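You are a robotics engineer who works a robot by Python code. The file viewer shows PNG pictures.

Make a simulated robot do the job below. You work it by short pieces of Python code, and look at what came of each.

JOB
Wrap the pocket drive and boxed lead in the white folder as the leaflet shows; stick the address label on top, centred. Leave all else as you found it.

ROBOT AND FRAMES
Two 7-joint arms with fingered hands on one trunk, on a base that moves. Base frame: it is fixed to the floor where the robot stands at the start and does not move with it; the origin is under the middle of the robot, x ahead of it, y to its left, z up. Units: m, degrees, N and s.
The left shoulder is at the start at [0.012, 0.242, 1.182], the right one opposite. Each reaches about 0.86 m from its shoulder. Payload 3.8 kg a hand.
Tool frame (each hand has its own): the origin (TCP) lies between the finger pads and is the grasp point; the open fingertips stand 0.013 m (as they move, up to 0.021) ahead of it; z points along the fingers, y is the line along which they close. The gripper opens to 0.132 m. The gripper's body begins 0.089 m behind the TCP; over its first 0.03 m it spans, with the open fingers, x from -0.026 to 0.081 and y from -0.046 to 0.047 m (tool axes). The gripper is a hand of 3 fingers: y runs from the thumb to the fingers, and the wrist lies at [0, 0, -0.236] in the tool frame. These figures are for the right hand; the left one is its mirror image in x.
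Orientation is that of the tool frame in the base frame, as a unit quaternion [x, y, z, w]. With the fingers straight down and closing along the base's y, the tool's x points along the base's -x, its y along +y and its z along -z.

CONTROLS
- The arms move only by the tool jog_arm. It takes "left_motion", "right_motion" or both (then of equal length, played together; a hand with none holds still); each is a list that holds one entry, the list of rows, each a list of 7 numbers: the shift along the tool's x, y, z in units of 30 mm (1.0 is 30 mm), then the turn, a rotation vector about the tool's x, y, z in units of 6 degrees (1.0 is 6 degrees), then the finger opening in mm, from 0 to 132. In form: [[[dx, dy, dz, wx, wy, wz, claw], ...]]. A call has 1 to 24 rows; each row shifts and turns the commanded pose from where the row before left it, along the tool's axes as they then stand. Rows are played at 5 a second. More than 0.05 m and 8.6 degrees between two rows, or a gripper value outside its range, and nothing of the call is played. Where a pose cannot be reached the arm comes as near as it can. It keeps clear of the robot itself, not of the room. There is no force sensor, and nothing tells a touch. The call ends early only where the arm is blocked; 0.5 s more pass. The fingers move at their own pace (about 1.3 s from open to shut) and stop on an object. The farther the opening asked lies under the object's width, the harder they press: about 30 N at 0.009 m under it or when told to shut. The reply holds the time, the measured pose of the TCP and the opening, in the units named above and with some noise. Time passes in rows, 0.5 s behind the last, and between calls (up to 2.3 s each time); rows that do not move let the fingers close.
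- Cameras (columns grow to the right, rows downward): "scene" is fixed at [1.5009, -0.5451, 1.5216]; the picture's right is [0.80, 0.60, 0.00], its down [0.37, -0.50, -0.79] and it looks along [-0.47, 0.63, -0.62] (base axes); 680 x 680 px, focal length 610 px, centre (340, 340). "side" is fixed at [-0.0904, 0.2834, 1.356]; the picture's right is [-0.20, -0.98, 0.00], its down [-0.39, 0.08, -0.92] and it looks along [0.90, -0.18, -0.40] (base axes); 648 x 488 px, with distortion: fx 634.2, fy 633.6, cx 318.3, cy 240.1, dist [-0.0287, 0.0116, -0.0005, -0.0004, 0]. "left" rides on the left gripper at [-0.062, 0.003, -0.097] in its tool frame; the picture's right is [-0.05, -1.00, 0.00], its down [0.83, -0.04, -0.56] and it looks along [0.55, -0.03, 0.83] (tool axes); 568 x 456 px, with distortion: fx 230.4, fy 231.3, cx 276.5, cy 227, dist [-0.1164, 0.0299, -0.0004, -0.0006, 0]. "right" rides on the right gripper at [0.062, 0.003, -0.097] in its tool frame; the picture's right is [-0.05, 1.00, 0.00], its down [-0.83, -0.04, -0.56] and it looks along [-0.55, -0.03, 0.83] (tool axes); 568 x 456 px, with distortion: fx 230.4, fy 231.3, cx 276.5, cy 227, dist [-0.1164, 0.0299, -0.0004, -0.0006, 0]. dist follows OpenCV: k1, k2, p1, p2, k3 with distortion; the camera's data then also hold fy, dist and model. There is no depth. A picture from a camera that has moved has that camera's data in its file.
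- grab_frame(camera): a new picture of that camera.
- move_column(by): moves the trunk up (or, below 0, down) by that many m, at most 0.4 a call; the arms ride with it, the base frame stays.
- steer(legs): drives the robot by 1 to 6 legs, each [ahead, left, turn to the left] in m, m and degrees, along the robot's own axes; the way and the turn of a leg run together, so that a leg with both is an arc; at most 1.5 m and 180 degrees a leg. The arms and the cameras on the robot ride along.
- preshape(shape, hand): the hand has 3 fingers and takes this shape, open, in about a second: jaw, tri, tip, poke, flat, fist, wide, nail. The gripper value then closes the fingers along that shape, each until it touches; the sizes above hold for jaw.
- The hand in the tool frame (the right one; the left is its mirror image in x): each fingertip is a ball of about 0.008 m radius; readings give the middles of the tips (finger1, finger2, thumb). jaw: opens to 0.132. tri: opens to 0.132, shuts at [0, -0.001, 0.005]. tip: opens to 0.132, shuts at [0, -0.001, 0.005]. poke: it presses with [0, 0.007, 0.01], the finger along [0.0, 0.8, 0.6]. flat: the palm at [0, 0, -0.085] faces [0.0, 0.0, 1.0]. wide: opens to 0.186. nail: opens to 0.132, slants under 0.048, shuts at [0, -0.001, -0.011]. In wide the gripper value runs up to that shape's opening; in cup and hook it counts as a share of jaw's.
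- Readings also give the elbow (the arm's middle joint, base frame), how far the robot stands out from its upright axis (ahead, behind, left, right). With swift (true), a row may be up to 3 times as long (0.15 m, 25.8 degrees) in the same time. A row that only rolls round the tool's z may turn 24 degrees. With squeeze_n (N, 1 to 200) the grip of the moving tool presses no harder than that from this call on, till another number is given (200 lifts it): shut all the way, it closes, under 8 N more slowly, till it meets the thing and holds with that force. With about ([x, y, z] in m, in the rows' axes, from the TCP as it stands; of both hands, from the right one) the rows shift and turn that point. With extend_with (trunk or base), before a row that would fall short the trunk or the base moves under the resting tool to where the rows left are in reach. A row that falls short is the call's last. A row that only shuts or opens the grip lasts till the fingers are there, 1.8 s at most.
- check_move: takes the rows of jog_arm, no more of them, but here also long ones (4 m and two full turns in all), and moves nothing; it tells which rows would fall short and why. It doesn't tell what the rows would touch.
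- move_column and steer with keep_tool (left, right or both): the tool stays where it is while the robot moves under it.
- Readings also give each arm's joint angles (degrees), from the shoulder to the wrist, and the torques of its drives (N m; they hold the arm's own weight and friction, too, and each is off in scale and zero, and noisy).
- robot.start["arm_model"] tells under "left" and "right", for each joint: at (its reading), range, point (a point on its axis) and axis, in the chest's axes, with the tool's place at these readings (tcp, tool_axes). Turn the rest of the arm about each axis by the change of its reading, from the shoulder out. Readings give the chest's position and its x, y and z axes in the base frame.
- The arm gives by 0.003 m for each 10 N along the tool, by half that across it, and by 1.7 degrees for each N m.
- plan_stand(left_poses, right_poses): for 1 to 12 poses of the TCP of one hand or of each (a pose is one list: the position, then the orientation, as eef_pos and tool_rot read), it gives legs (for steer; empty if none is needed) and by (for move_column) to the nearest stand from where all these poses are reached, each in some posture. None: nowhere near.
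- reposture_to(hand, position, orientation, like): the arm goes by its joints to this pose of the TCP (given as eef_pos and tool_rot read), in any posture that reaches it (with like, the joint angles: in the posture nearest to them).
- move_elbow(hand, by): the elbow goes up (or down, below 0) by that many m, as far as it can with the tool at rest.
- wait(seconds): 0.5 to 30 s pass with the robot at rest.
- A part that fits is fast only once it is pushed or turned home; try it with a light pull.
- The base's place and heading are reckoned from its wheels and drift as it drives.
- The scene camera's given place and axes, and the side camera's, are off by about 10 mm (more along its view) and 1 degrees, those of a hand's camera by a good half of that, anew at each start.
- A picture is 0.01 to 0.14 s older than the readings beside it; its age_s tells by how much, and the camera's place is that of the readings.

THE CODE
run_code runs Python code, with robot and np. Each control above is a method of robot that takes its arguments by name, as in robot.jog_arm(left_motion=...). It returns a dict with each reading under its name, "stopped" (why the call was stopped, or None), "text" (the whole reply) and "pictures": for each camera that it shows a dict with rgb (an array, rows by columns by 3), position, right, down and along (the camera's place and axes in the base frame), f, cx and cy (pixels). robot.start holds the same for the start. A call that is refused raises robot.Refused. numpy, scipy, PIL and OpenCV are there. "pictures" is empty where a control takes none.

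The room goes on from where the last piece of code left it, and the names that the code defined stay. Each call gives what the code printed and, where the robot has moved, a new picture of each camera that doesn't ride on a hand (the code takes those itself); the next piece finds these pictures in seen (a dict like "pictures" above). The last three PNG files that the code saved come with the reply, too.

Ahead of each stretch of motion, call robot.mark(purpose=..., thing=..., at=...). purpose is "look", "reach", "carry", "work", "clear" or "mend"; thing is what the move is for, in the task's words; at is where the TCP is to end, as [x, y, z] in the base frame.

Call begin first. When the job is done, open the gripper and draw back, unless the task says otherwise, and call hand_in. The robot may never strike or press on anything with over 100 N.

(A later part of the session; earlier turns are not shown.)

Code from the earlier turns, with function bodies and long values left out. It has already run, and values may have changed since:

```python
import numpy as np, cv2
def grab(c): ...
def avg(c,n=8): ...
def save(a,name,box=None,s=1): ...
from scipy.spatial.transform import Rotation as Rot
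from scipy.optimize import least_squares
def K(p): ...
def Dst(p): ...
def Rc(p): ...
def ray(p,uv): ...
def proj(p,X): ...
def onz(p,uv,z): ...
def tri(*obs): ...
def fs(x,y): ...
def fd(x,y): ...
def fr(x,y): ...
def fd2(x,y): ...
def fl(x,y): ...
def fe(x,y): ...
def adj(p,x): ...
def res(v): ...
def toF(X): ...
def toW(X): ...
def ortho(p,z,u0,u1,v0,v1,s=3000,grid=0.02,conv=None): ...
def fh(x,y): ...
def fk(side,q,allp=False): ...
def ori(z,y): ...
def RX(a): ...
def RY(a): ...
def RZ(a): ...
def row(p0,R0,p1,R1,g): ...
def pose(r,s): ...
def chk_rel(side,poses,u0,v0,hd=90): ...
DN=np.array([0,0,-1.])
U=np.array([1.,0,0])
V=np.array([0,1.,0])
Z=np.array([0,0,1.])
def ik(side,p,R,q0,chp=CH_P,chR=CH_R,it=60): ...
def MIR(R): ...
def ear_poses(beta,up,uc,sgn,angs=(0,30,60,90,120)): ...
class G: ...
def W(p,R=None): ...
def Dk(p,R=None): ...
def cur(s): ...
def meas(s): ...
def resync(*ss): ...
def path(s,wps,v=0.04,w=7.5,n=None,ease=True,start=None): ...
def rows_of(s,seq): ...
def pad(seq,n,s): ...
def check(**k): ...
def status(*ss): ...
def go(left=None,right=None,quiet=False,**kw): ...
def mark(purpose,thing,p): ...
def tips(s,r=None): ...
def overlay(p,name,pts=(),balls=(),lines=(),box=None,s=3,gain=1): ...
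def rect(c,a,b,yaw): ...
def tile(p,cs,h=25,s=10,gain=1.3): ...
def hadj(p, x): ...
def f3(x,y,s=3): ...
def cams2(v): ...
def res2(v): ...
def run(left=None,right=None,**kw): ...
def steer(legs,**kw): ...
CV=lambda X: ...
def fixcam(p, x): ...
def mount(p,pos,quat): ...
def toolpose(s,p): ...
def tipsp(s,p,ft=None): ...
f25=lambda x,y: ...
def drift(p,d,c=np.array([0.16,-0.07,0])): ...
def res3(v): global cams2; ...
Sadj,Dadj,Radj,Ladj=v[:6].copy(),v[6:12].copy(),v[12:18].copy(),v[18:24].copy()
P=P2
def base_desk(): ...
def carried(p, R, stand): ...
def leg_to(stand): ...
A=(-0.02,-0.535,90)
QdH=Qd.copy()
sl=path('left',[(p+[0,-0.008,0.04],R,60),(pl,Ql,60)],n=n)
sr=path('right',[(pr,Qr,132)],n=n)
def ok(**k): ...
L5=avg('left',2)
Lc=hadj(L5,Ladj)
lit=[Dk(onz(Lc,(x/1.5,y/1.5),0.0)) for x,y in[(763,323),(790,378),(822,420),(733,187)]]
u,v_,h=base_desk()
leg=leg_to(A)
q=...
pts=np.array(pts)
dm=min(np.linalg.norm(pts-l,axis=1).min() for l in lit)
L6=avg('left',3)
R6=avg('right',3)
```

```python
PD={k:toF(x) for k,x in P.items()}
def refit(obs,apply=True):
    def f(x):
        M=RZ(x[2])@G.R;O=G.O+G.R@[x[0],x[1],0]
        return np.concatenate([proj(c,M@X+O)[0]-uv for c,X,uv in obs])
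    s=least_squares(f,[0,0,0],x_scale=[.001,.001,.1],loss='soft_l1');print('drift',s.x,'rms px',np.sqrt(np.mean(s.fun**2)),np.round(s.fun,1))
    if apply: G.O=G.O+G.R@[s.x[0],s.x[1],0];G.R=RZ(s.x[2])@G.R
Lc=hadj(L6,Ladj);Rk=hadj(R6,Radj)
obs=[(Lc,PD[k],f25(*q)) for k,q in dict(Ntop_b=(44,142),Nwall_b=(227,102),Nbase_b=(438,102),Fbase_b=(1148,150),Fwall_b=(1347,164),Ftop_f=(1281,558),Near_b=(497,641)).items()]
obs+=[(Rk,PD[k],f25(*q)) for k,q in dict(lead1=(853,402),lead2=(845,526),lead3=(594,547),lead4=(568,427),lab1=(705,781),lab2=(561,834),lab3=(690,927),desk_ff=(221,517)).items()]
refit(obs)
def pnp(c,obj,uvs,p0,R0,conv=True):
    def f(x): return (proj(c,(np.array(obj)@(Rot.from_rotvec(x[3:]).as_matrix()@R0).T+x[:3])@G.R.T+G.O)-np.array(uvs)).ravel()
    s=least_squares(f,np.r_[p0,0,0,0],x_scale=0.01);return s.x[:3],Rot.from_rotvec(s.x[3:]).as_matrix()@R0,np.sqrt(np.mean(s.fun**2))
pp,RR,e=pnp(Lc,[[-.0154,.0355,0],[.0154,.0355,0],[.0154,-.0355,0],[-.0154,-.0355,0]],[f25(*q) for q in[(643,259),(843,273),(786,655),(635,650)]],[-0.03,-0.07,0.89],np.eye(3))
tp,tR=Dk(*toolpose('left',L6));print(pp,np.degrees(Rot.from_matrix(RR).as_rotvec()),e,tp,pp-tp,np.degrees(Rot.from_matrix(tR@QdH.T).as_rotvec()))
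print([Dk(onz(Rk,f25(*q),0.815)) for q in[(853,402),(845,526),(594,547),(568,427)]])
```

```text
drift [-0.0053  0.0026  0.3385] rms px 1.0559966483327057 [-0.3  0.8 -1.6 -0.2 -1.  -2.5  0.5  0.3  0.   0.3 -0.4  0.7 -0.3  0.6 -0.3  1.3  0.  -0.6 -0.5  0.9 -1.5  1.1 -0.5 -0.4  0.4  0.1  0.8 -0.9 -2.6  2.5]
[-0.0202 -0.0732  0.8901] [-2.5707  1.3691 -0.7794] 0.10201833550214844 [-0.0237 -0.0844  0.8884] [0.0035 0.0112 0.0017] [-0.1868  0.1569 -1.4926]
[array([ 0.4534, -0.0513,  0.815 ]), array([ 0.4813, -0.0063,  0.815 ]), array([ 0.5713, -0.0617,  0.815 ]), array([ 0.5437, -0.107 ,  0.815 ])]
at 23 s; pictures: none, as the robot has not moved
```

```python
resync()
G.cmd['left']=toolpose('left',L6);G.cmd['right']=toolpose('right',R6)
Qp=RZ(-0.3)@RX(5)@ori(DN,-U)
pp=np.array([-0.0205,-0.076,0.8195])
Qlead=RZ(-31.6)@ori(DN,-U);pl=np.array([0.5124,-0.0566,0.8148])
n=9
sl=path('left',[(pp+[0,0,0.02],Qp,60),(pp,Qp,60)],n=n)
sr=path('right',[(pl+[0,0,0.04],Qlead,130),(pl,Qlead,128)],n=n)
mark('carry','pocket drive',pp)
r=run(left=sl,right=sr)
L7=avg('left',2);R7=avg('right',2)
save(np.hstack([L7['rgb'],R7['rgb']]),'l.png',s=1.6)
print(Dk(*toolpose('left',L7))[0],Dk(*toolpose('right',R7))[0])
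```

```text
left at [-0.021  -0.0758  0.8196] err mm [-0.5  0.2  0.1] deg [-0.2 -0.1 -0.2] gap 0.0709 q [68.4, 22.9, -62.3, 83.3, -120.3, 90.4, -21.0] tq [16.22, 1.98, 6.99, 3.01, -0.08, -0.3, 0.0]
right at [ 0.5103 -0.0561  0.8145] err mm [-2.1  0.5 -0.3] deg [-0.1  0.1  0.1] gap 0.1293 q [64.8, 69.5, -76.4, 56.9, 98.6, -68.9, -60.1] tq [13.68, 10.15, 3.59, -0.11, 0.2, -0.04, 0.07]
[-0.0209 -0.0757  0.8207] [ 0.5109 -0.0567  0.8138]
at 26 s; pictures: scene, side, l.png
```

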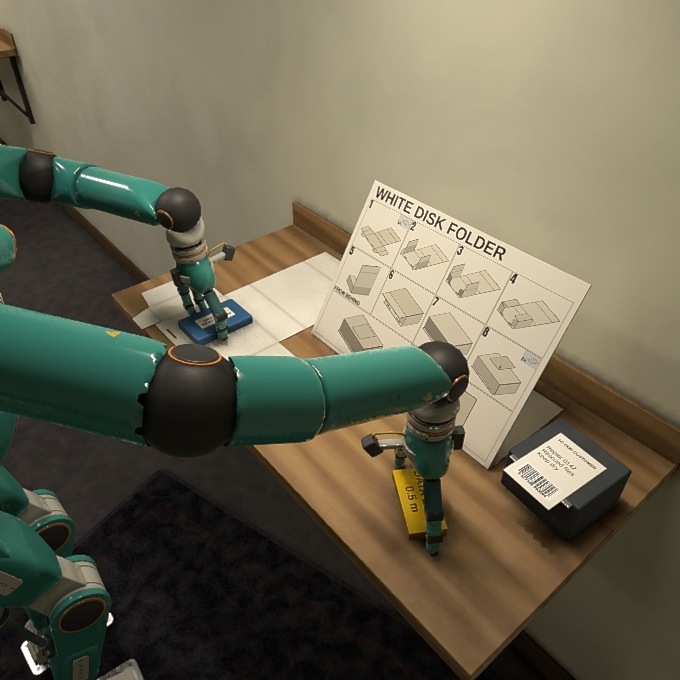

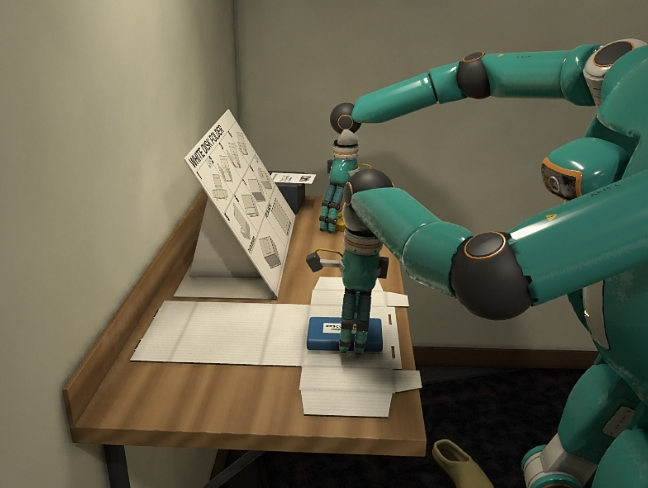

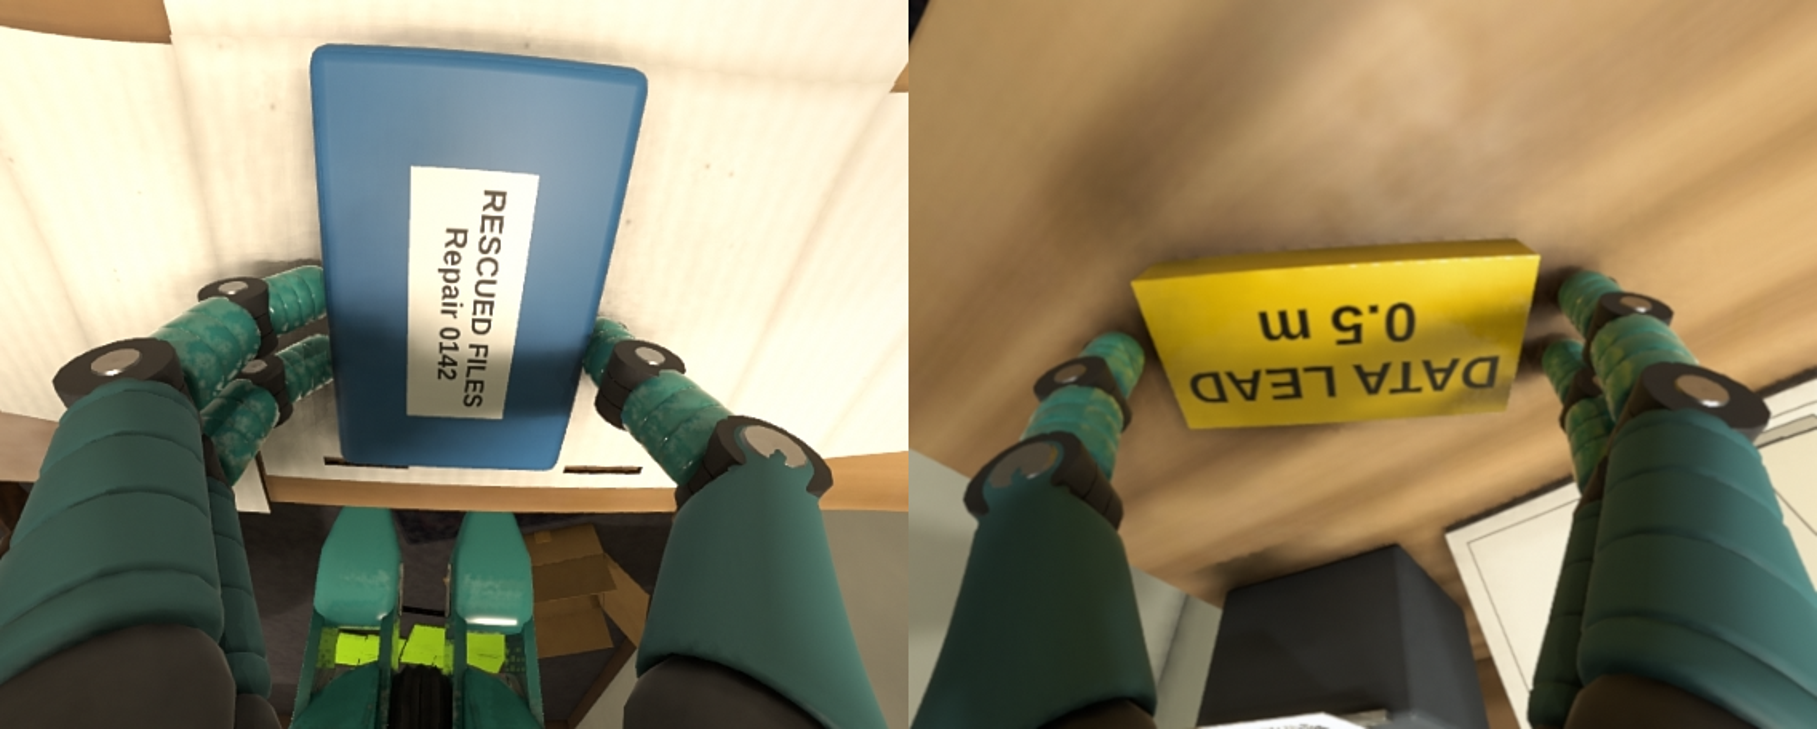

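```python
mark('clear','pocket drive',pp)
r=run(left=[(*cur('left'),100)],right=[(*cur('right'),95)],squeeze_n=12)
Qv=ori(DN,-U)
p0=np.array([-0.017,-0.062,0.8122])
sl=path('left',[(p0+[0,0,0.005],Qv,100),(p0,Qv,100)],n=4)
pr,Qr=cur('right')
sr=path('right',[(pr+[-0.005,0,0.045],Qr,95)],n=4)
mark('reach','white folder',p0)
r=run(left=sl,right=sr);print(r['left_fingertips'],[Dk(t) for t in tips('left')])
L8=avg('left',2);R8=avg('right',2)
save(np.hstack([L8['rgb'],R8['rgb']]),'l.png',s=1.6)
```

```text
left at [-0.0211 -0.076   0.8194] err mm [-0.6 -0.  -0.1] deg [-0.1 -0.2 -0.3] gap 0.0985 q [68.4, 22.9, -62.3, 83.3, -120.3, 90.4, -21.0] tq [15.48, 2.36, 6.76, 2.6, -0.01, -0.29, -0.06]
right at [ 0.5104 -0.0563  0.8147] err mm [-2.   0.3 -0.1] deg [ 0.1  0.1 -0.1] gap 0.0993 q [64.8, 69.5, -76.4, 56.9, 98.7, -68.9, -60.2] tq [13.01, 10.12, 3.16, -0.58, 0.23, -0.07, 0.05]
left at [-0.0178 -0.0628  0.8169] err mm [-0.8 -0.8  4.7] deg [ 0.3  0.4 -0. ] gap 0.0981 q [70.7, 19.5, -61.4, 72.9, -116.2, 90.7, -26.7] tq [12.35, 2.56, 4.53, 1.85, 0.01, -0.49, -0.13]
right at [ 0.5067 -0.0569  0.8595] err mm [-0.7 -0.3 -0.3] deg [-0.1  0.1 -0.1] gap 0.0991 q [69.1, 73.9, -77.6, 62.6, 99.5, -72.3, -57.4] tq [14.89, 8.95, 3.81, -1.08, 0.31, -0.19, -0.06]
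[[-0.0128, 0.0582, 0.0051], [0.013, 0.0596, 0.0049], [0.0005, -0.0584, 0.0042]] [array([-0.076 , -0.05  ,  0.8122]), array([-0.0774, -0.0758,  0.8123]), array([ 0.0406, -0.0634,  0.8123])]
at 29 s; pictures: scene, side, l.png
```

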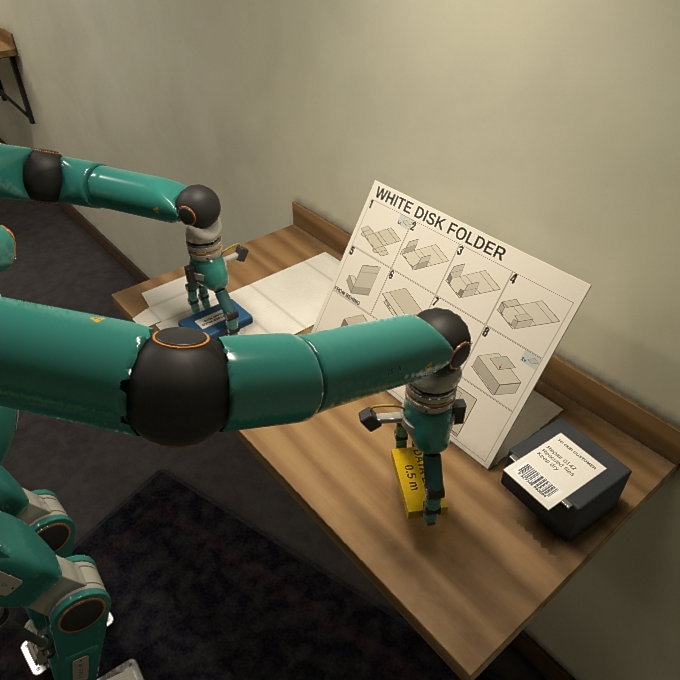

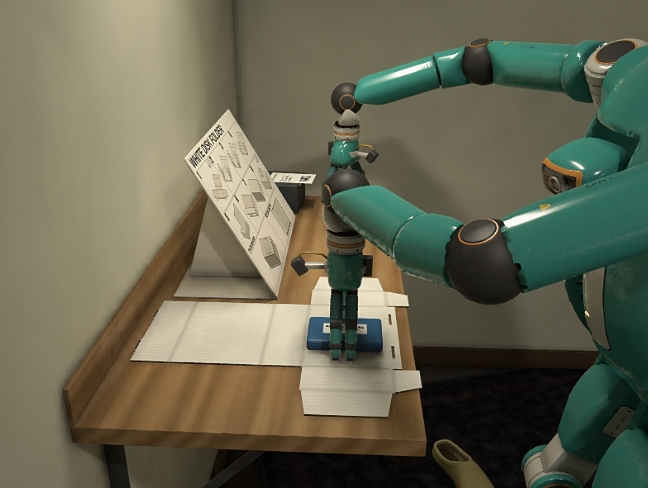

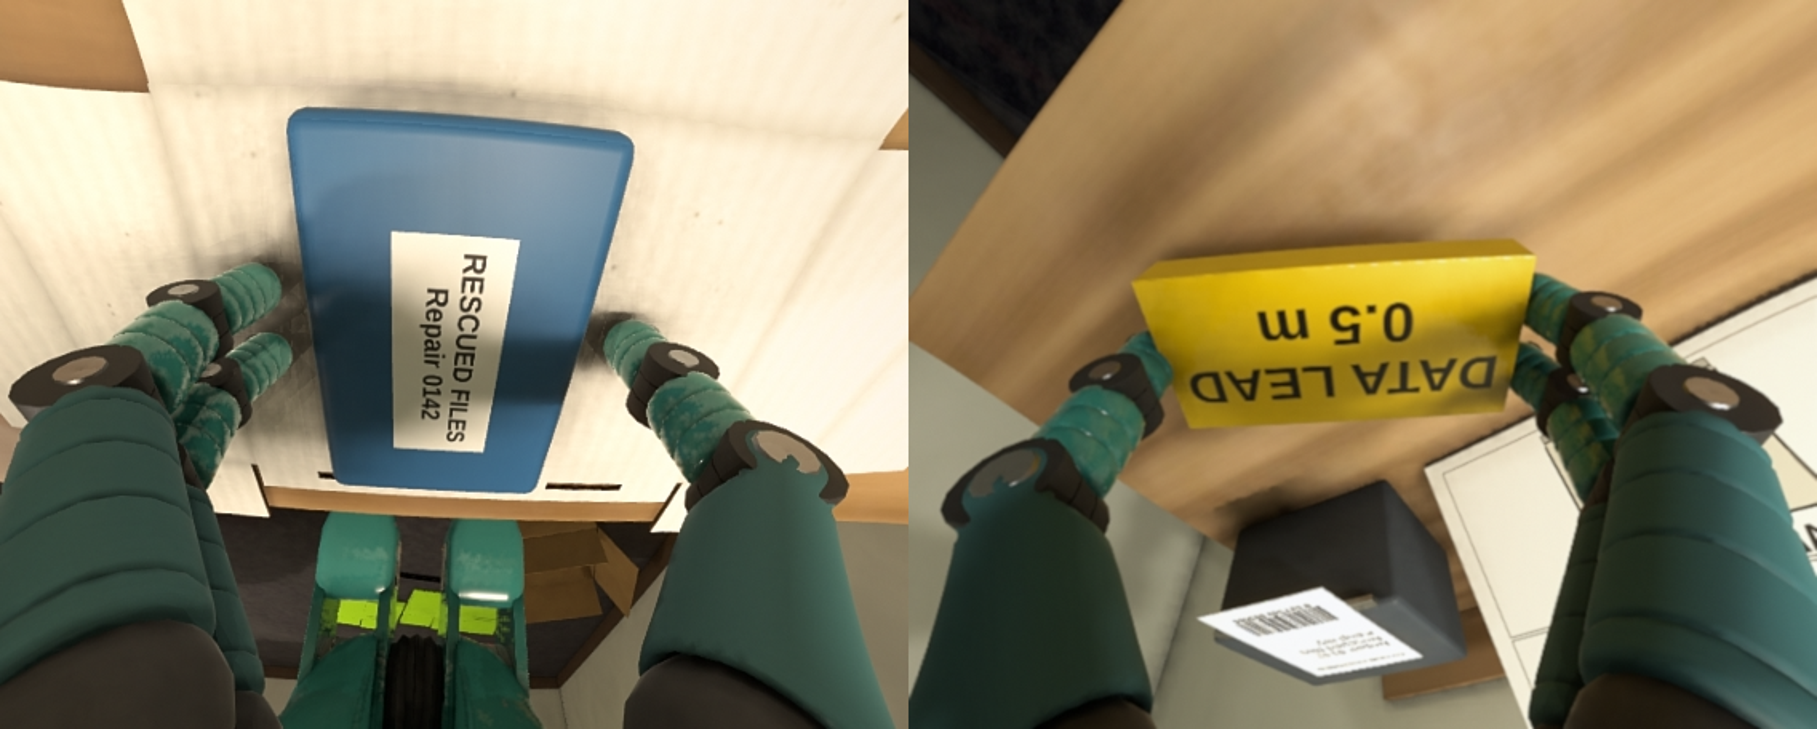

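```python
pend=p0+[-0.170,-0.028,0]
mark('work','white folder',pend)
sl=path('left',[(p0+[-0.018,-0.003,0.0005],Qv,100)],n=3)
r=run(left=sl)
L9=avg('left',2)
save(np.hstack([L8['rgb'],L9['rgb']]),'l.png',s=1.6)
```

```text
left at [-0.0335 -0.0648  0.8159] err mm [1.5 0.2 3.2] deg [ 0.3  0.6 -0.2] gap 0.098 q [69.7, 22.3, -61.3, 76.4, -115.9, 91.1, -26.3] tq [11.39, 4.19, 4.04, 0.85, -0.1, 0.26, -0.15]
at 30 s; pictures: scene, side, l.png
```

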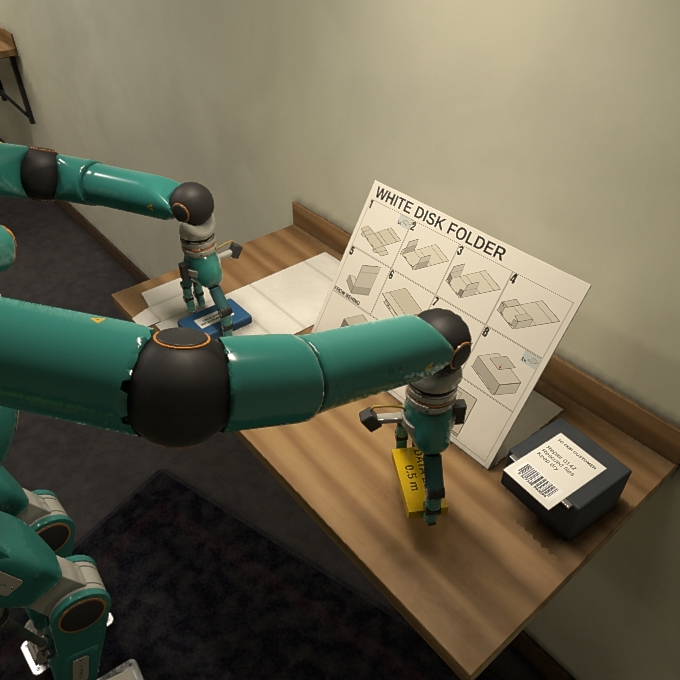

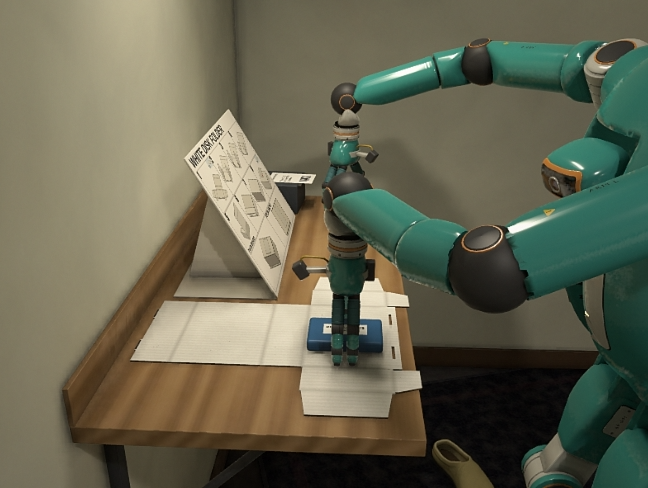

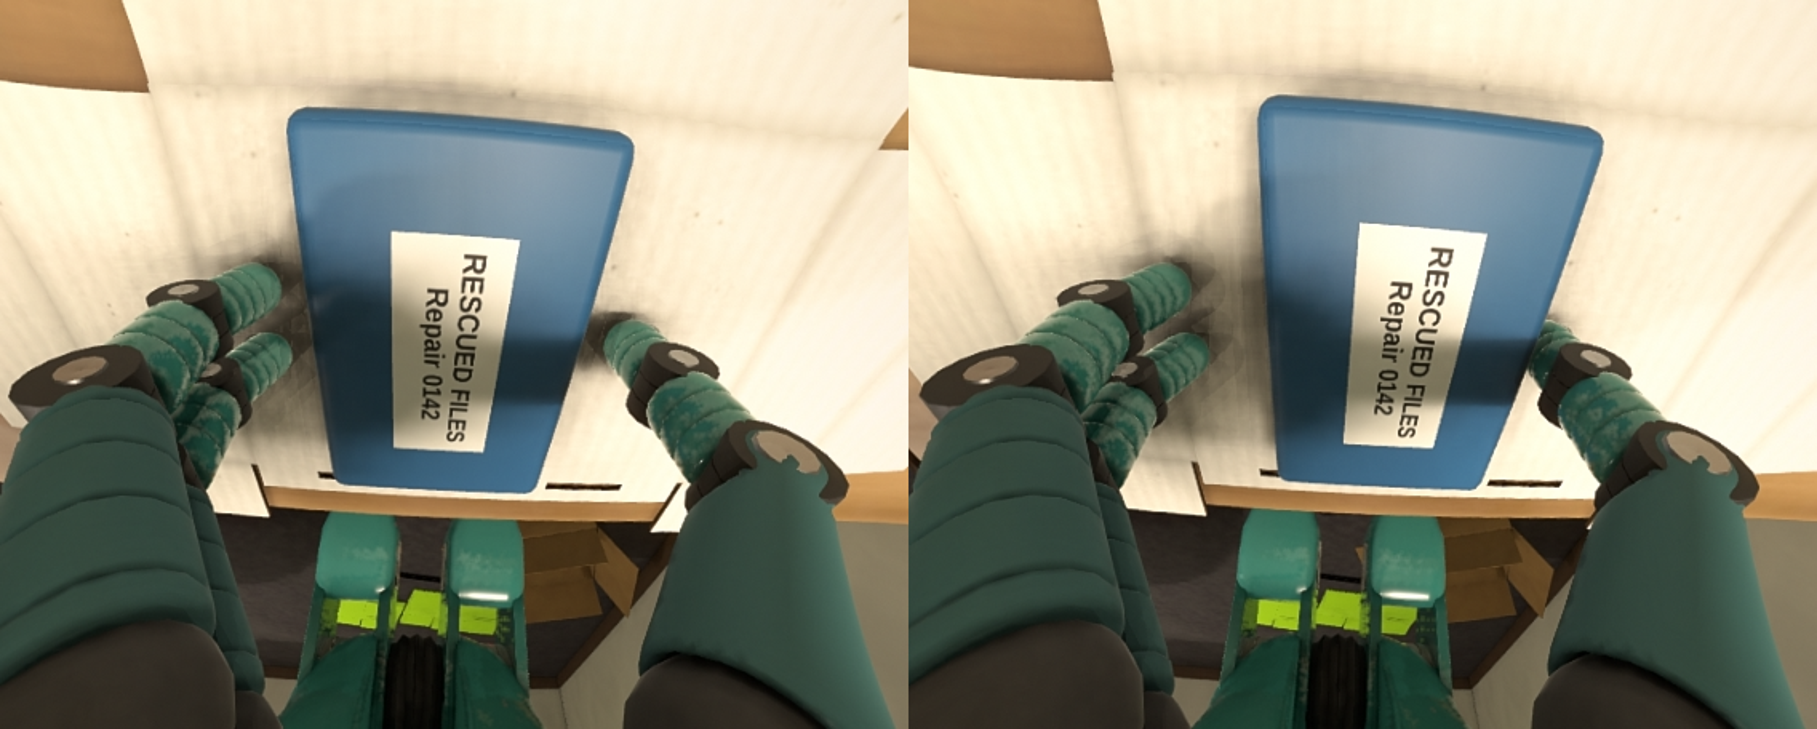

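```python
f16=lambda x,y:f3(x,y,1.6)
Lc=hadj(L9,Ladj)
q=np.array([Dk(onz(Lc,f16(x-909,y),0.8218)) for x,y in[(1359,223),(1487,233),(1434,448),(1343,444)]]);print(q,q.mean(0))
p,R=cur('left')
p0=np.array([0.0,-0.062,0.8115])
sl=[(p+[0,0,0.007],Qv,120),(p+[0.008,0,0.009],Qv,132)]
sl+=path('left',[(p0+[0,0,0.007],Qv,132),(p0,Qv,132)],n=4,start=sl[-1])
mark('mend','white folder',p0)
r=run(left=sl);print([Dk(t) for t in tips('left')])
L8=avg('left',2)
pend=p0+[-0.170,-0.028,0]
mark('work','white folder',pend)
r=run(left=path('left',[(p0+[-0.015,-0.0025,0],Qv,132)],n=3))
L9=avg('left',2)
save(np.hstack([L8['rgb'],L9['rgb']]),'l.png',s=1.6)
```

```text
[[-0.0351 -0.0291  0.8218]
 [-0.0048 -0.029   0.8218]
 [-0.0047 -0.0997  0.8218]
 [-0.0354 -0.0999  0.8218]] [-0.02   -0.0645  0.8218]
left at [-0.0004 -0.0616  0.8133] err mm [-0.4  0.4  1.8] deg [ 0.3  0.  -0.2] gap 0.1312 q [72.0, 16.9, -62.2, 69.7, -116.1, 89.7, -26.6] tq [13.96, 2.03, 4.72, 1.19, -0.11, -0.44, -0.13]
[array([-0.0753, -0.0493,  0.8078]), array([-0.0753, -0.0733,  0.8084]), array([ 0.0756, -0.062 ,  0.8091])]
left at [-0.015  -0.0632  0.8153] err mm [-0.   1.3  3.8] deg [ 0.3  0.2 -0.4] gap 0.1311 q [70.2, 19.1, -60.8, 73.2, -117.1, 90.9, -26.6] tq [12.41, 3.34, 4.82, 1.83, -0.2, 0.09, -0.12]
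at 33 s; pictures: scene, side, l.png
```

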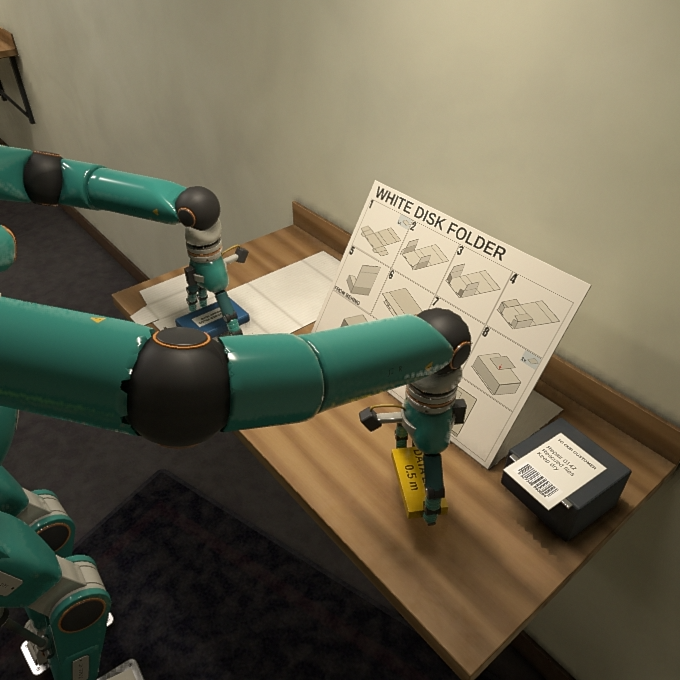

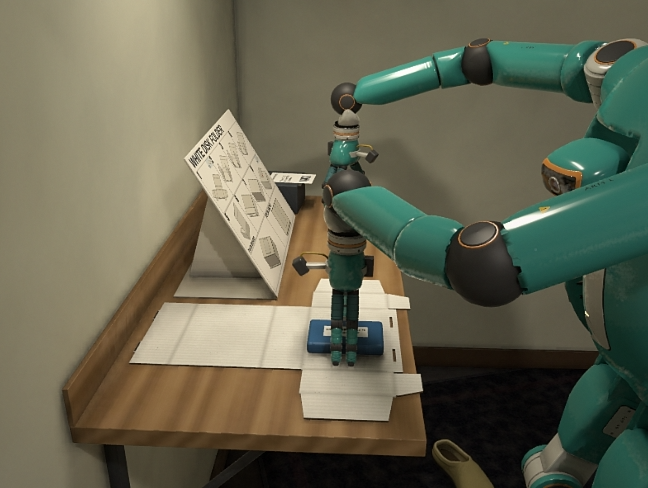

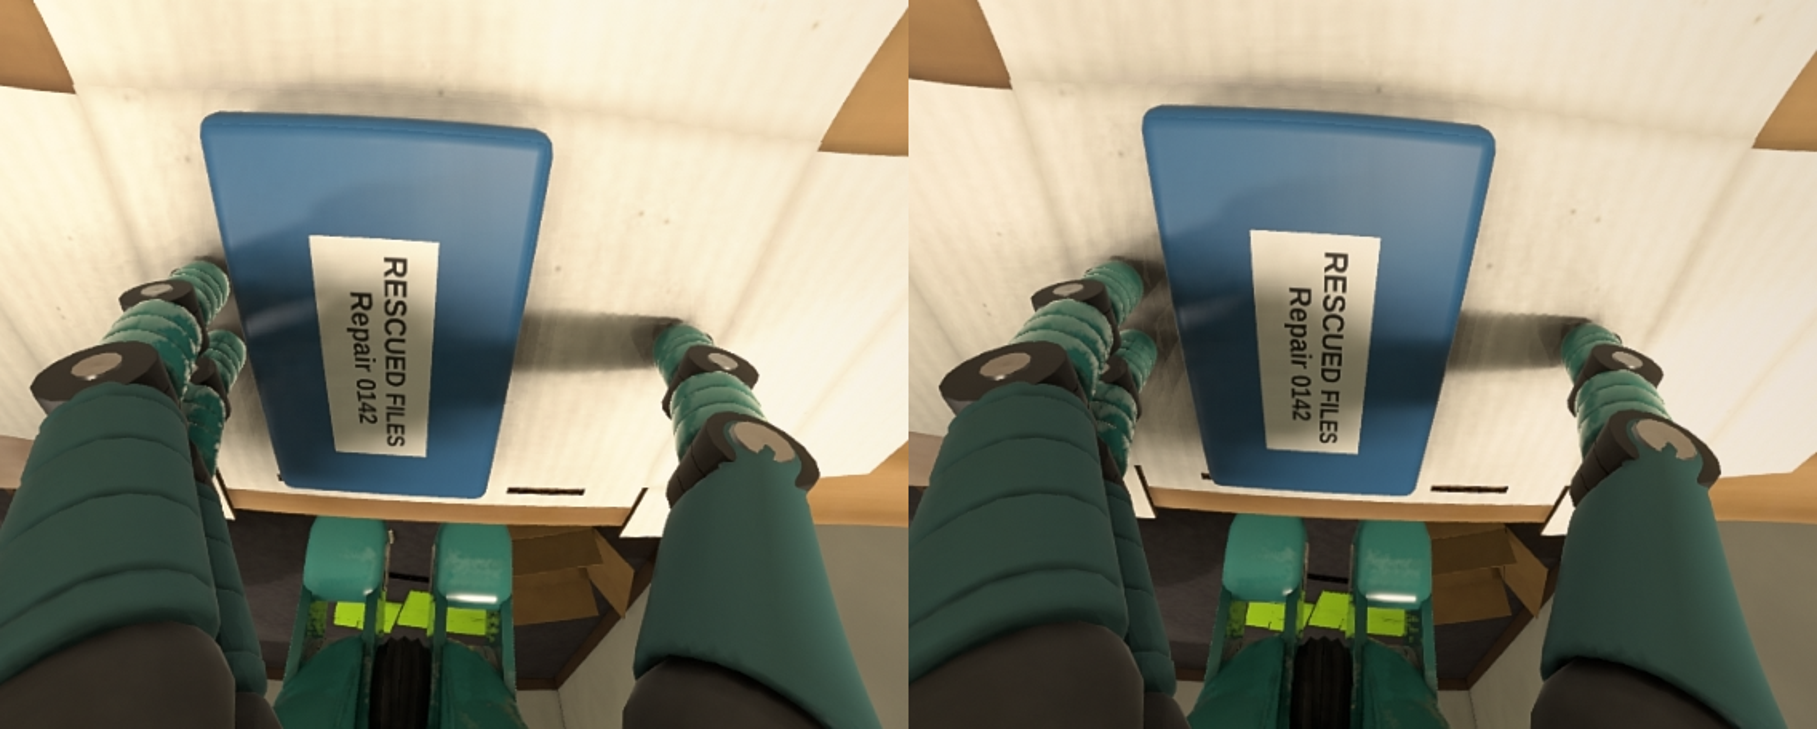

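```python
def corner(Lp,uv,z=0.802): return Dk(onz(hadj(Lp,Ladj),uv,z))
print(corner(L8,f16(77,94)),corner(L8,f16(819,151)),corner(L9,f16(102,89)),corner(L9,f16(1752-909,149)));print(G.last['left_fingertips'])
p,R=cur('left')
r=run(left=path('left',[(p+[-0.003,0,-0.002],Qv,132),(p+[-0.025,-0.004,-0.002],Qv,132)],n=4));print(G.last['left_fingertips'])
L10=avg('left',2)
save(np.hstack([L9['rgb'],L10['rgb']]),'l.png',s=1.6)
```

```text
[-0.0992 -0.0004  0.802 ] [ 0.0972 -0.0006  0.802 ] [-0.1066 -0.0022  0.802 ] [ 0.0907 -0.0031  0.802 ]
[[-0.0121, 0.0721, 0.0042], [0.012, 0.0734, 0.0041], [0.0001, -0.076, 0.0041]]
left at [-0.0385 -0.0666  0.815 ] err mm [1.5 1.9 5.5] deg [ 0.7  0.  -0.4] gap 0.1319 q [68.3, 23.3, -60.7, 78.4, -116.8, 91.2, -26.1] tq [10.31, 3.33, 3.95, 0.74, 0.03, 0.15, -0.1]
[[-0.0125, 0.0748, 0.0051], [0.0117, 0.0751, 0.0054], [0.0004, -0.0759, 0.004]]
at 34 s; pictures: scene, side, l.png
```

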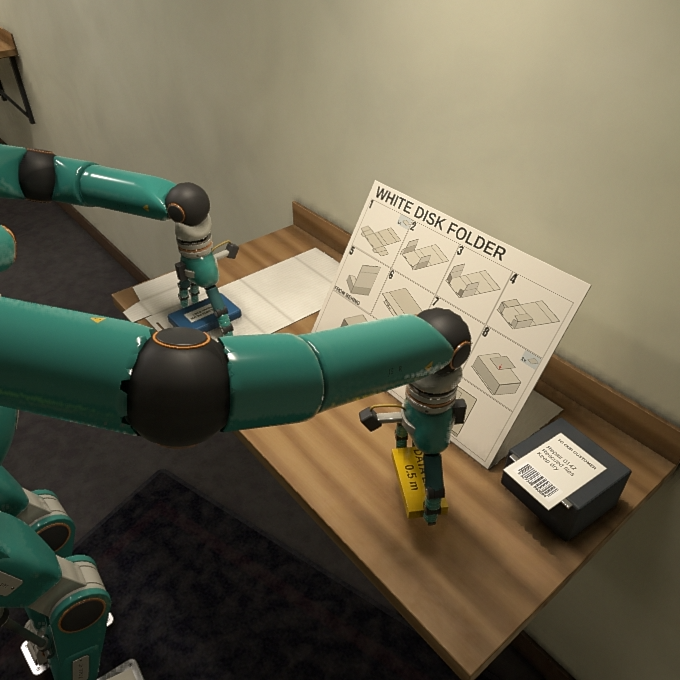

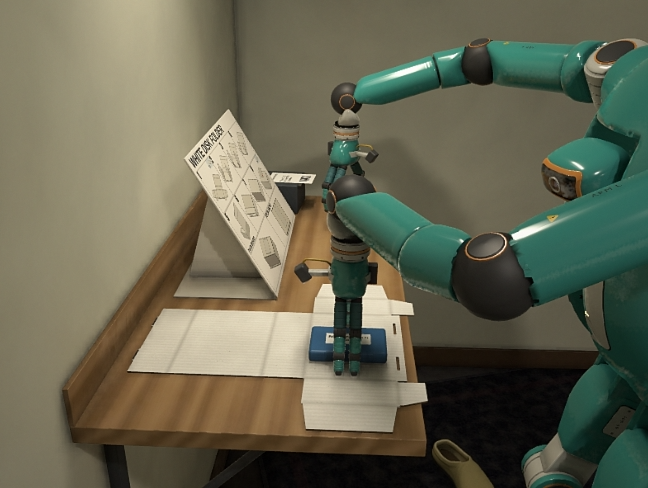

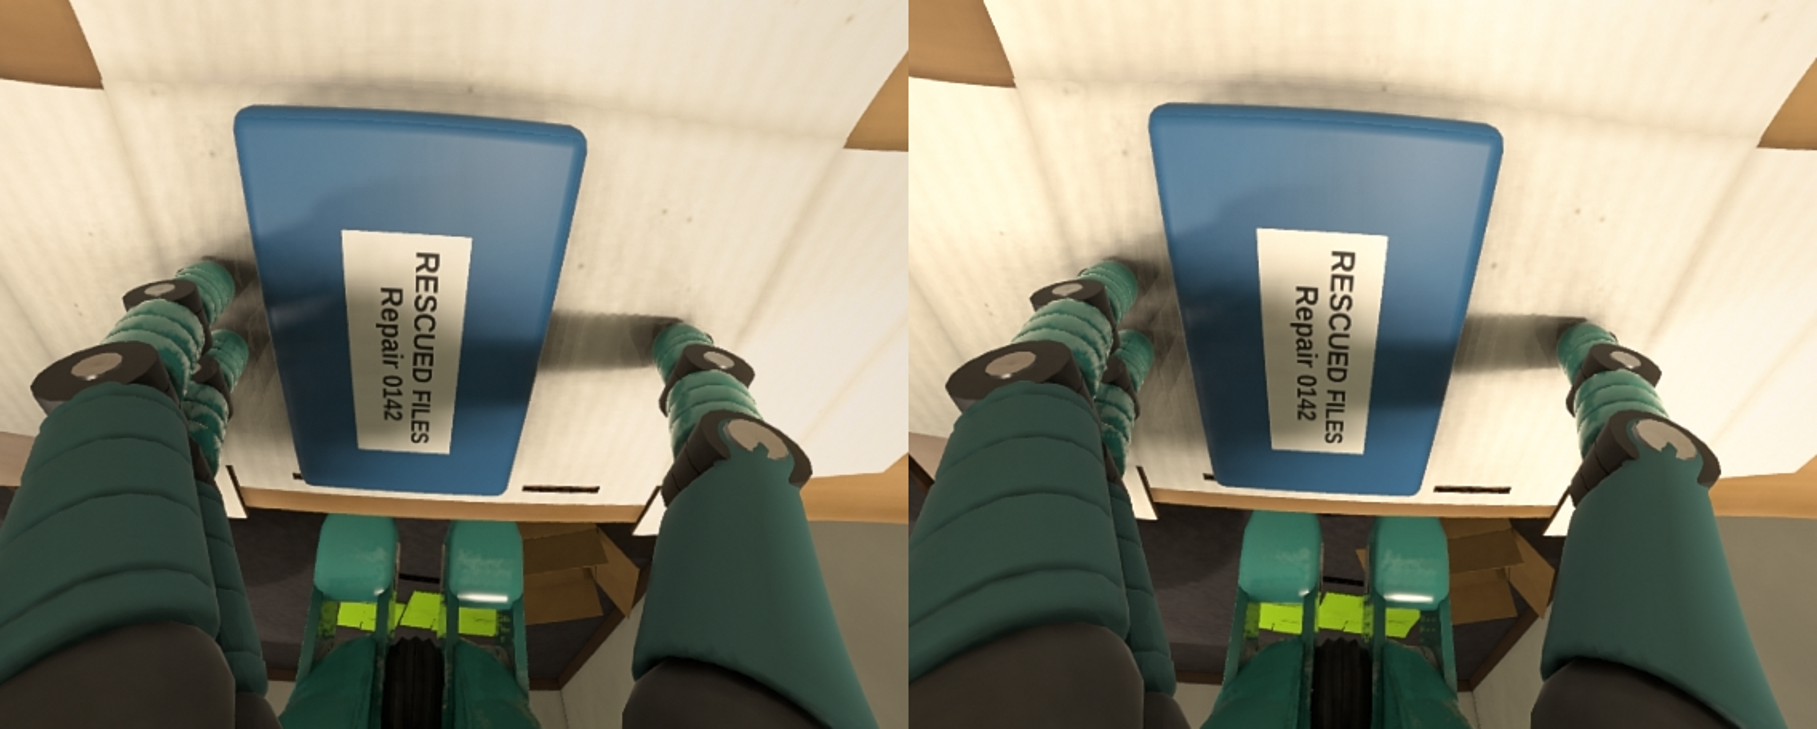

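```python
print(corner(L10,f16(1015-909,87)),corner(L10,f16(1757-909,147)))
p,R=cur('left')
Ql2=ori(DN,V)
n=12
sl=path('left',[(p+[-0.105,-0.018,0],Qv,132)],n=n)
sr=path('right',[([0.20,-0.085,0.875],Ql2,95)],n=n)
mark('work','white folder',pend)
r=run(left=sl,right=sr)
L11=avg('left',2);R11=avg('right',2)
save(np.hstack([L11['rgb'],R11['rgb']]),'l.png',s=1.6)
```

```text
[-0.1298 -0.0057  0.802 ] [ 0.0682 -0.0069  0.802 ]
left at [-0.1446 -0.0869  0.8135] err mm [ 0.4 -0.4  4. ] deg [ 0.6  0.1 -0.4] gap 0.1301 q [61.2, 40.0, -58.7, 93.7, -114.3, 90.5, -28.5] tq [10.62, 5.63, 4.07, 0.97, -0.06, 0.54, -0.11]
right at [ 0.1988 -0.0868  0.8741] err mm [-1.2 -1.8 -0.9] deg [ 0.1 -0.1  0.2] gap 0.0991 q [80.6, 59.5, -81.2, 99.2, 87.2, -75.5, 55.4] tq [15.26, 5.62, 5.35, 1.02, 0.17, 0.01, 0.1]
at 37 s; pictures: scene, side, l.png
```

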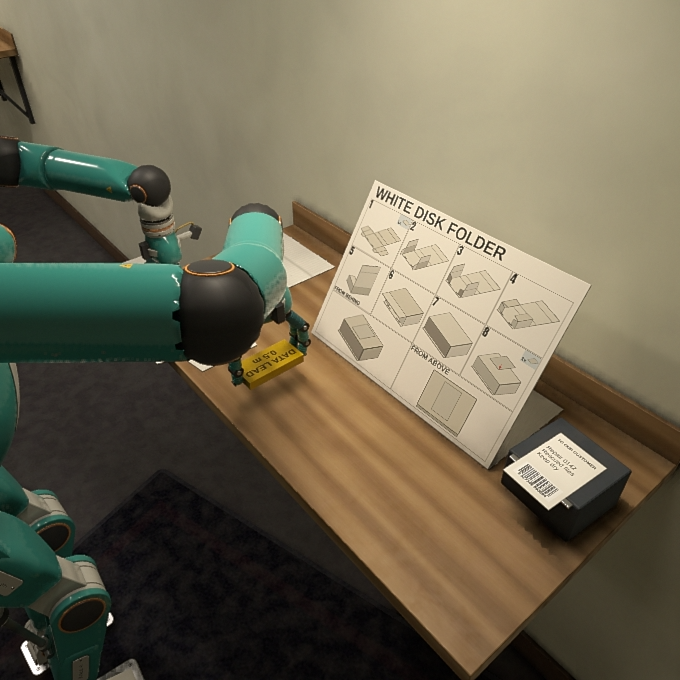

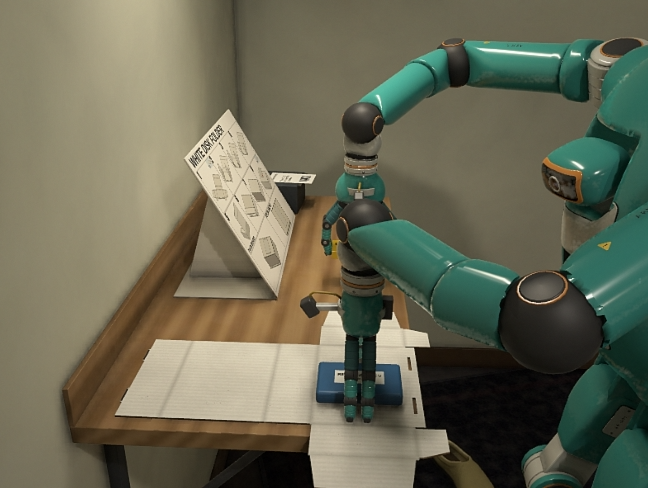

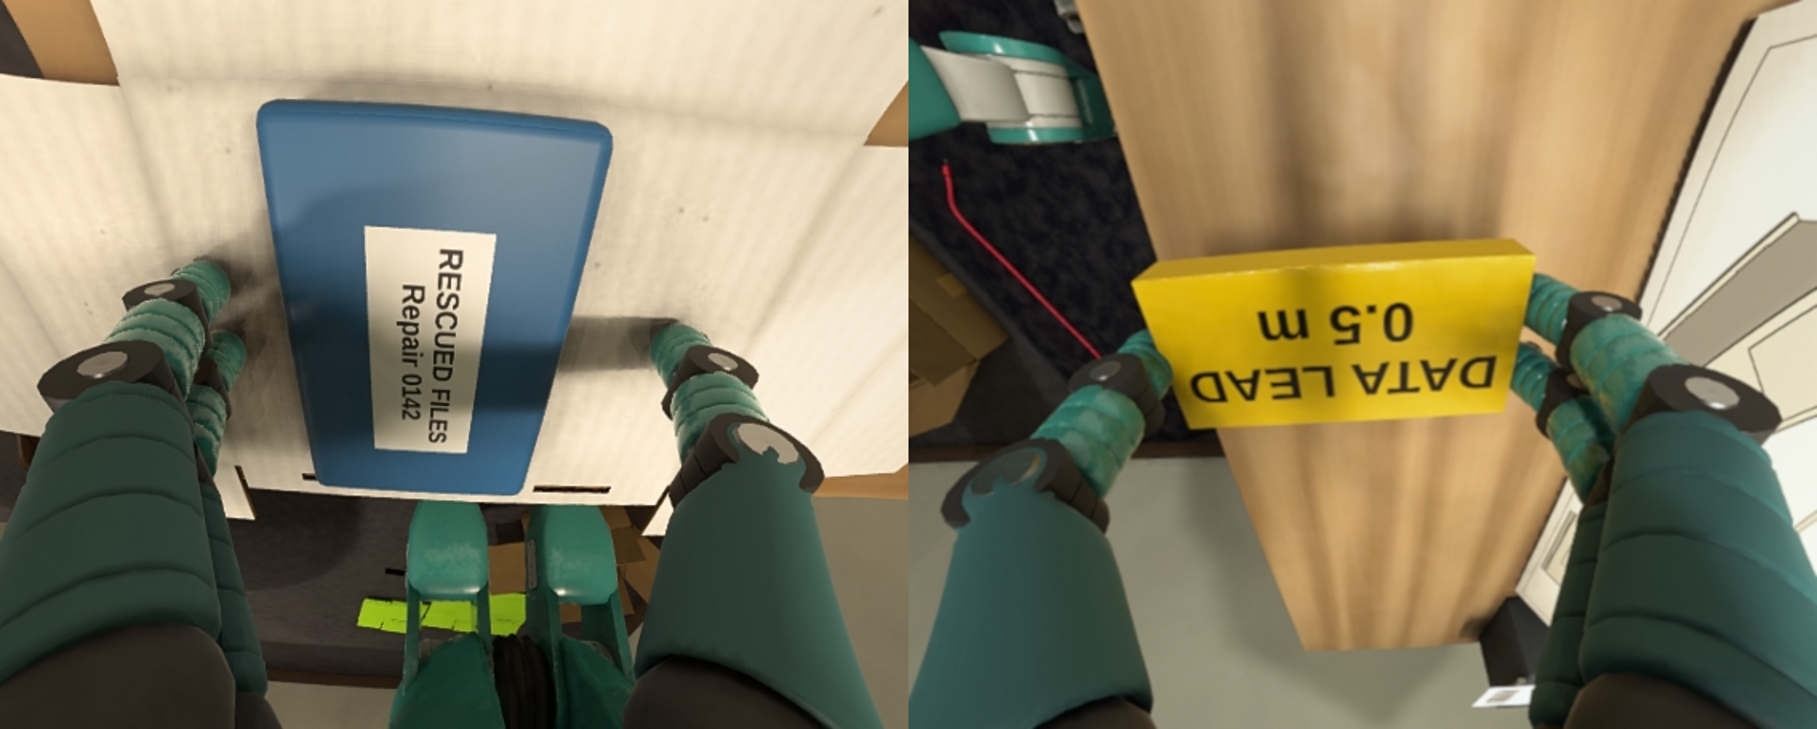

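```python
print(corner(L11,f16(120,85)),corner(L11,f16(863,146)),[Dk(t) for t in tips('left')])
D11=avg('side',4)
save(ortho(adj(D11,Dadj),0.802,-0.36,0.12,-0.24,0.30,2800,0.02),'o1.png')
```

```text
[-0.2311 -0.0234  0.802 ] [-0.0347 -0.0247  0.802 ] [array([-0.2182, -0.0746,  0.8089]), array([-0.2178, -0.0981,  0.8085]), array([-0.0687, -0.0878,  0.8094])]
at 37 s; pictures: o1.png
```

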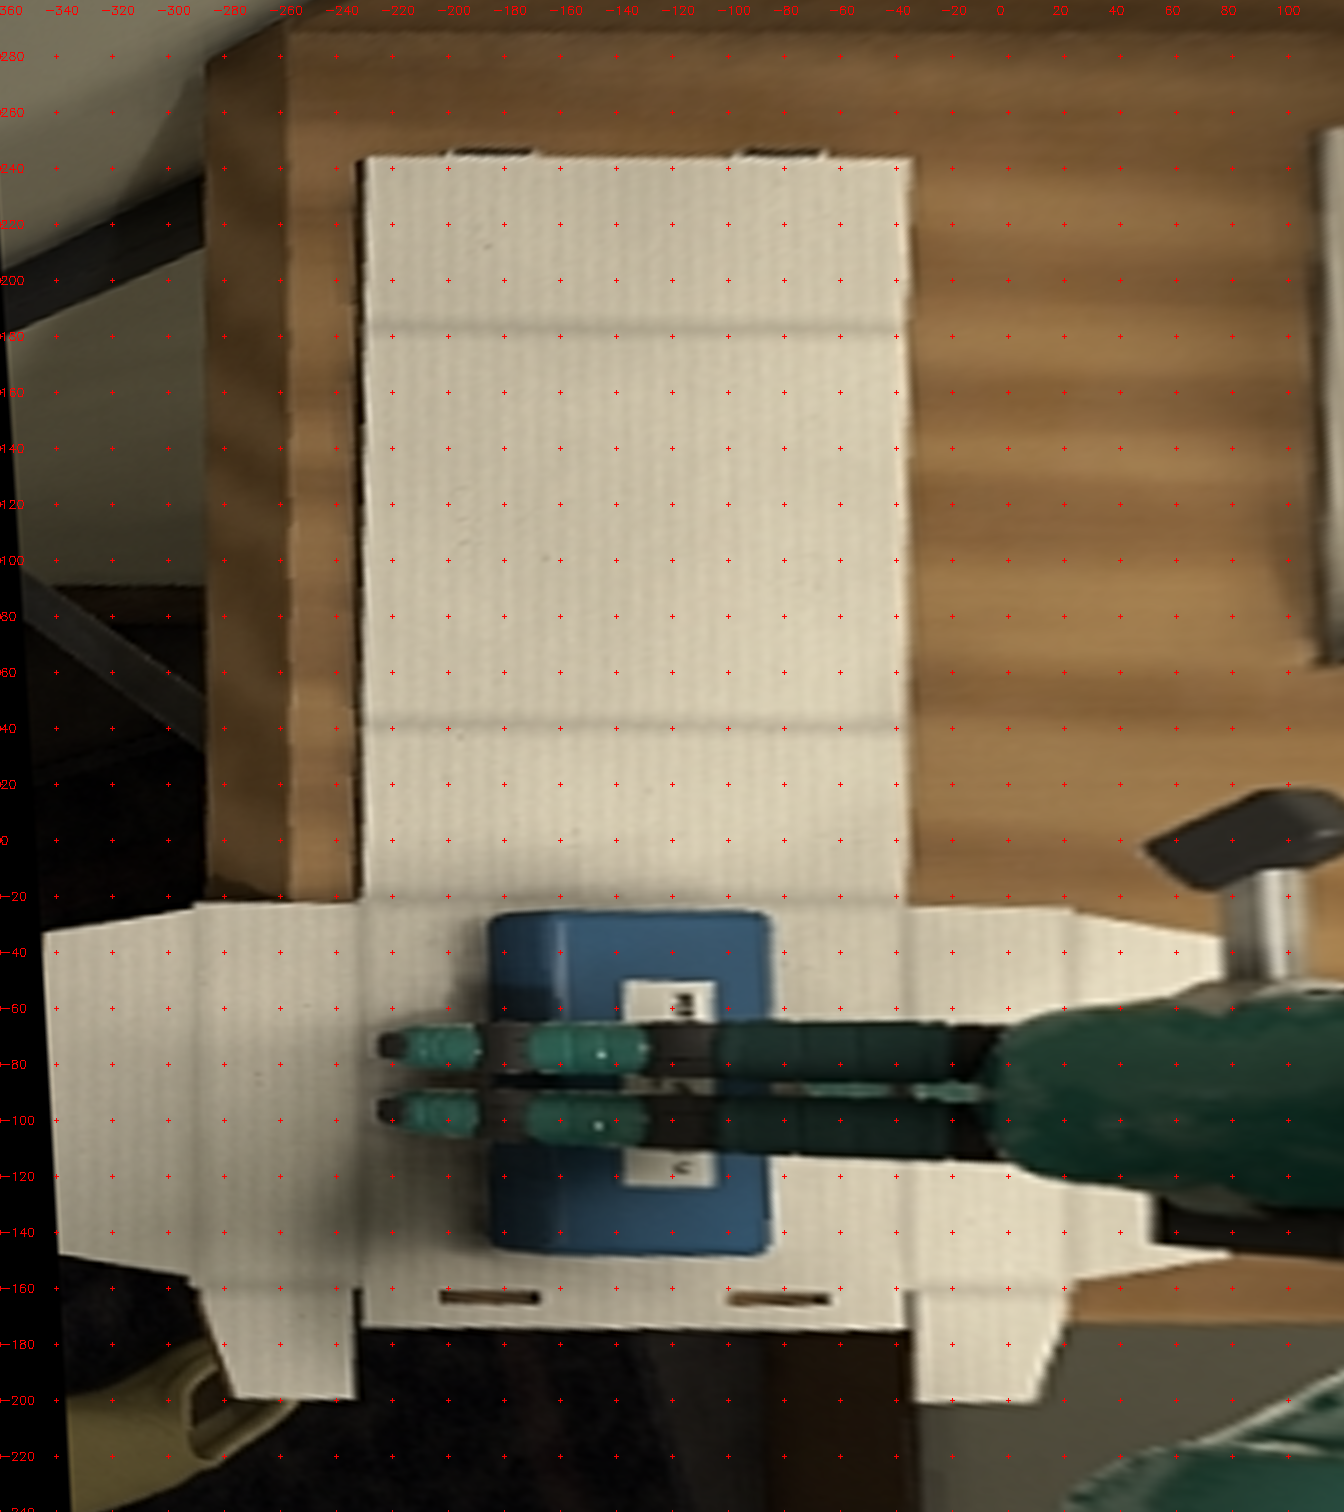

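```python
p,R=cur('left')
pe=p+[-0.042,-0.0055,0]
mark('work','white folder',pe)
run(left=path('left',[(pe,Qv,132)],n=5))
L12=avg('left',2);print(G.last['left_fingertips'])
FO=np.array([-0.1745,-0.0285,0])
def earR(beta,sgn,a=0):
    z=np.array([-np.cos(np.radians(beta)),np.sin(np.radians(beta)),0]);Q=RY(-a)@ori(z,-Z)
    return Q if sgn>0 else MIR(Q)
pe=cur('left')[0]
n=16
sl=path('left',[(pe+[-0.003,0,0.045],Qv,125),([-0.33,-0.12,0.90],earR(45,-1,70),70)],n=n)
pl=FO+[0.050,-0.062,0.8175]
sr=path('right',[(pl+[0.12,0,0.06],Ql2,95),(pl+[0.003,0,0.03],Ql2,95)],n=n)
mark('carry','boxed lead',pl)
run(left=sl,right=sr)
R12=avg('right',3);D12=avg('side',4)
save(R12['rgb'],'r.png',s=2.5)
save(ortho(adj(D12,Dadj),0.802,-0.36,0.12,-0.24,0.30,2800,0.02),'o1.png')
```

```text
left at [-0.1839 -0.089   0.8143] err mm [3.1 3.  4.8] deg [ 0.7  0.  -0.4] gap 0.1315 q [58.7, 46.0, -57.5, 97.1, -113.0, 89.2, -31.3] tq [9.26, 5.82, 3.69, 0.02, -0.26, 0.6, -0.11]
[[-0.0118, 0.0737, 0.0048], [0.0117, 0.0732, 0.005], [0.0004, -0.0752, 0.0044]]
left at [-0.3318 -0.1198  0.9   ] err mm [-1.8  0.2  0. ] deg [-0.1  0.1 -0.1] gap 0.0675 q [6.3, 87.3, -24.9, 133.0, -150.2, 36.6, -7.2] tq [5.37, 8.85, 6.53, 1.83, -0.31, -0.51, -0.05]
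right at [-0.1233 -0.0899  0.8473] err mm [-1.8  0.6 -0.2] deg [ 0.1 -0.1  0.3] gap 0.0979 q [90.6, 8.0, -82.3, 62.0, 85.8, -78.6, 70.6] tq [16.89, 4.14, 4.71, 0.91, 0.3, 0.0, 0.05]
at 42 s; pictures: scene, side, r.png, o1.png
```

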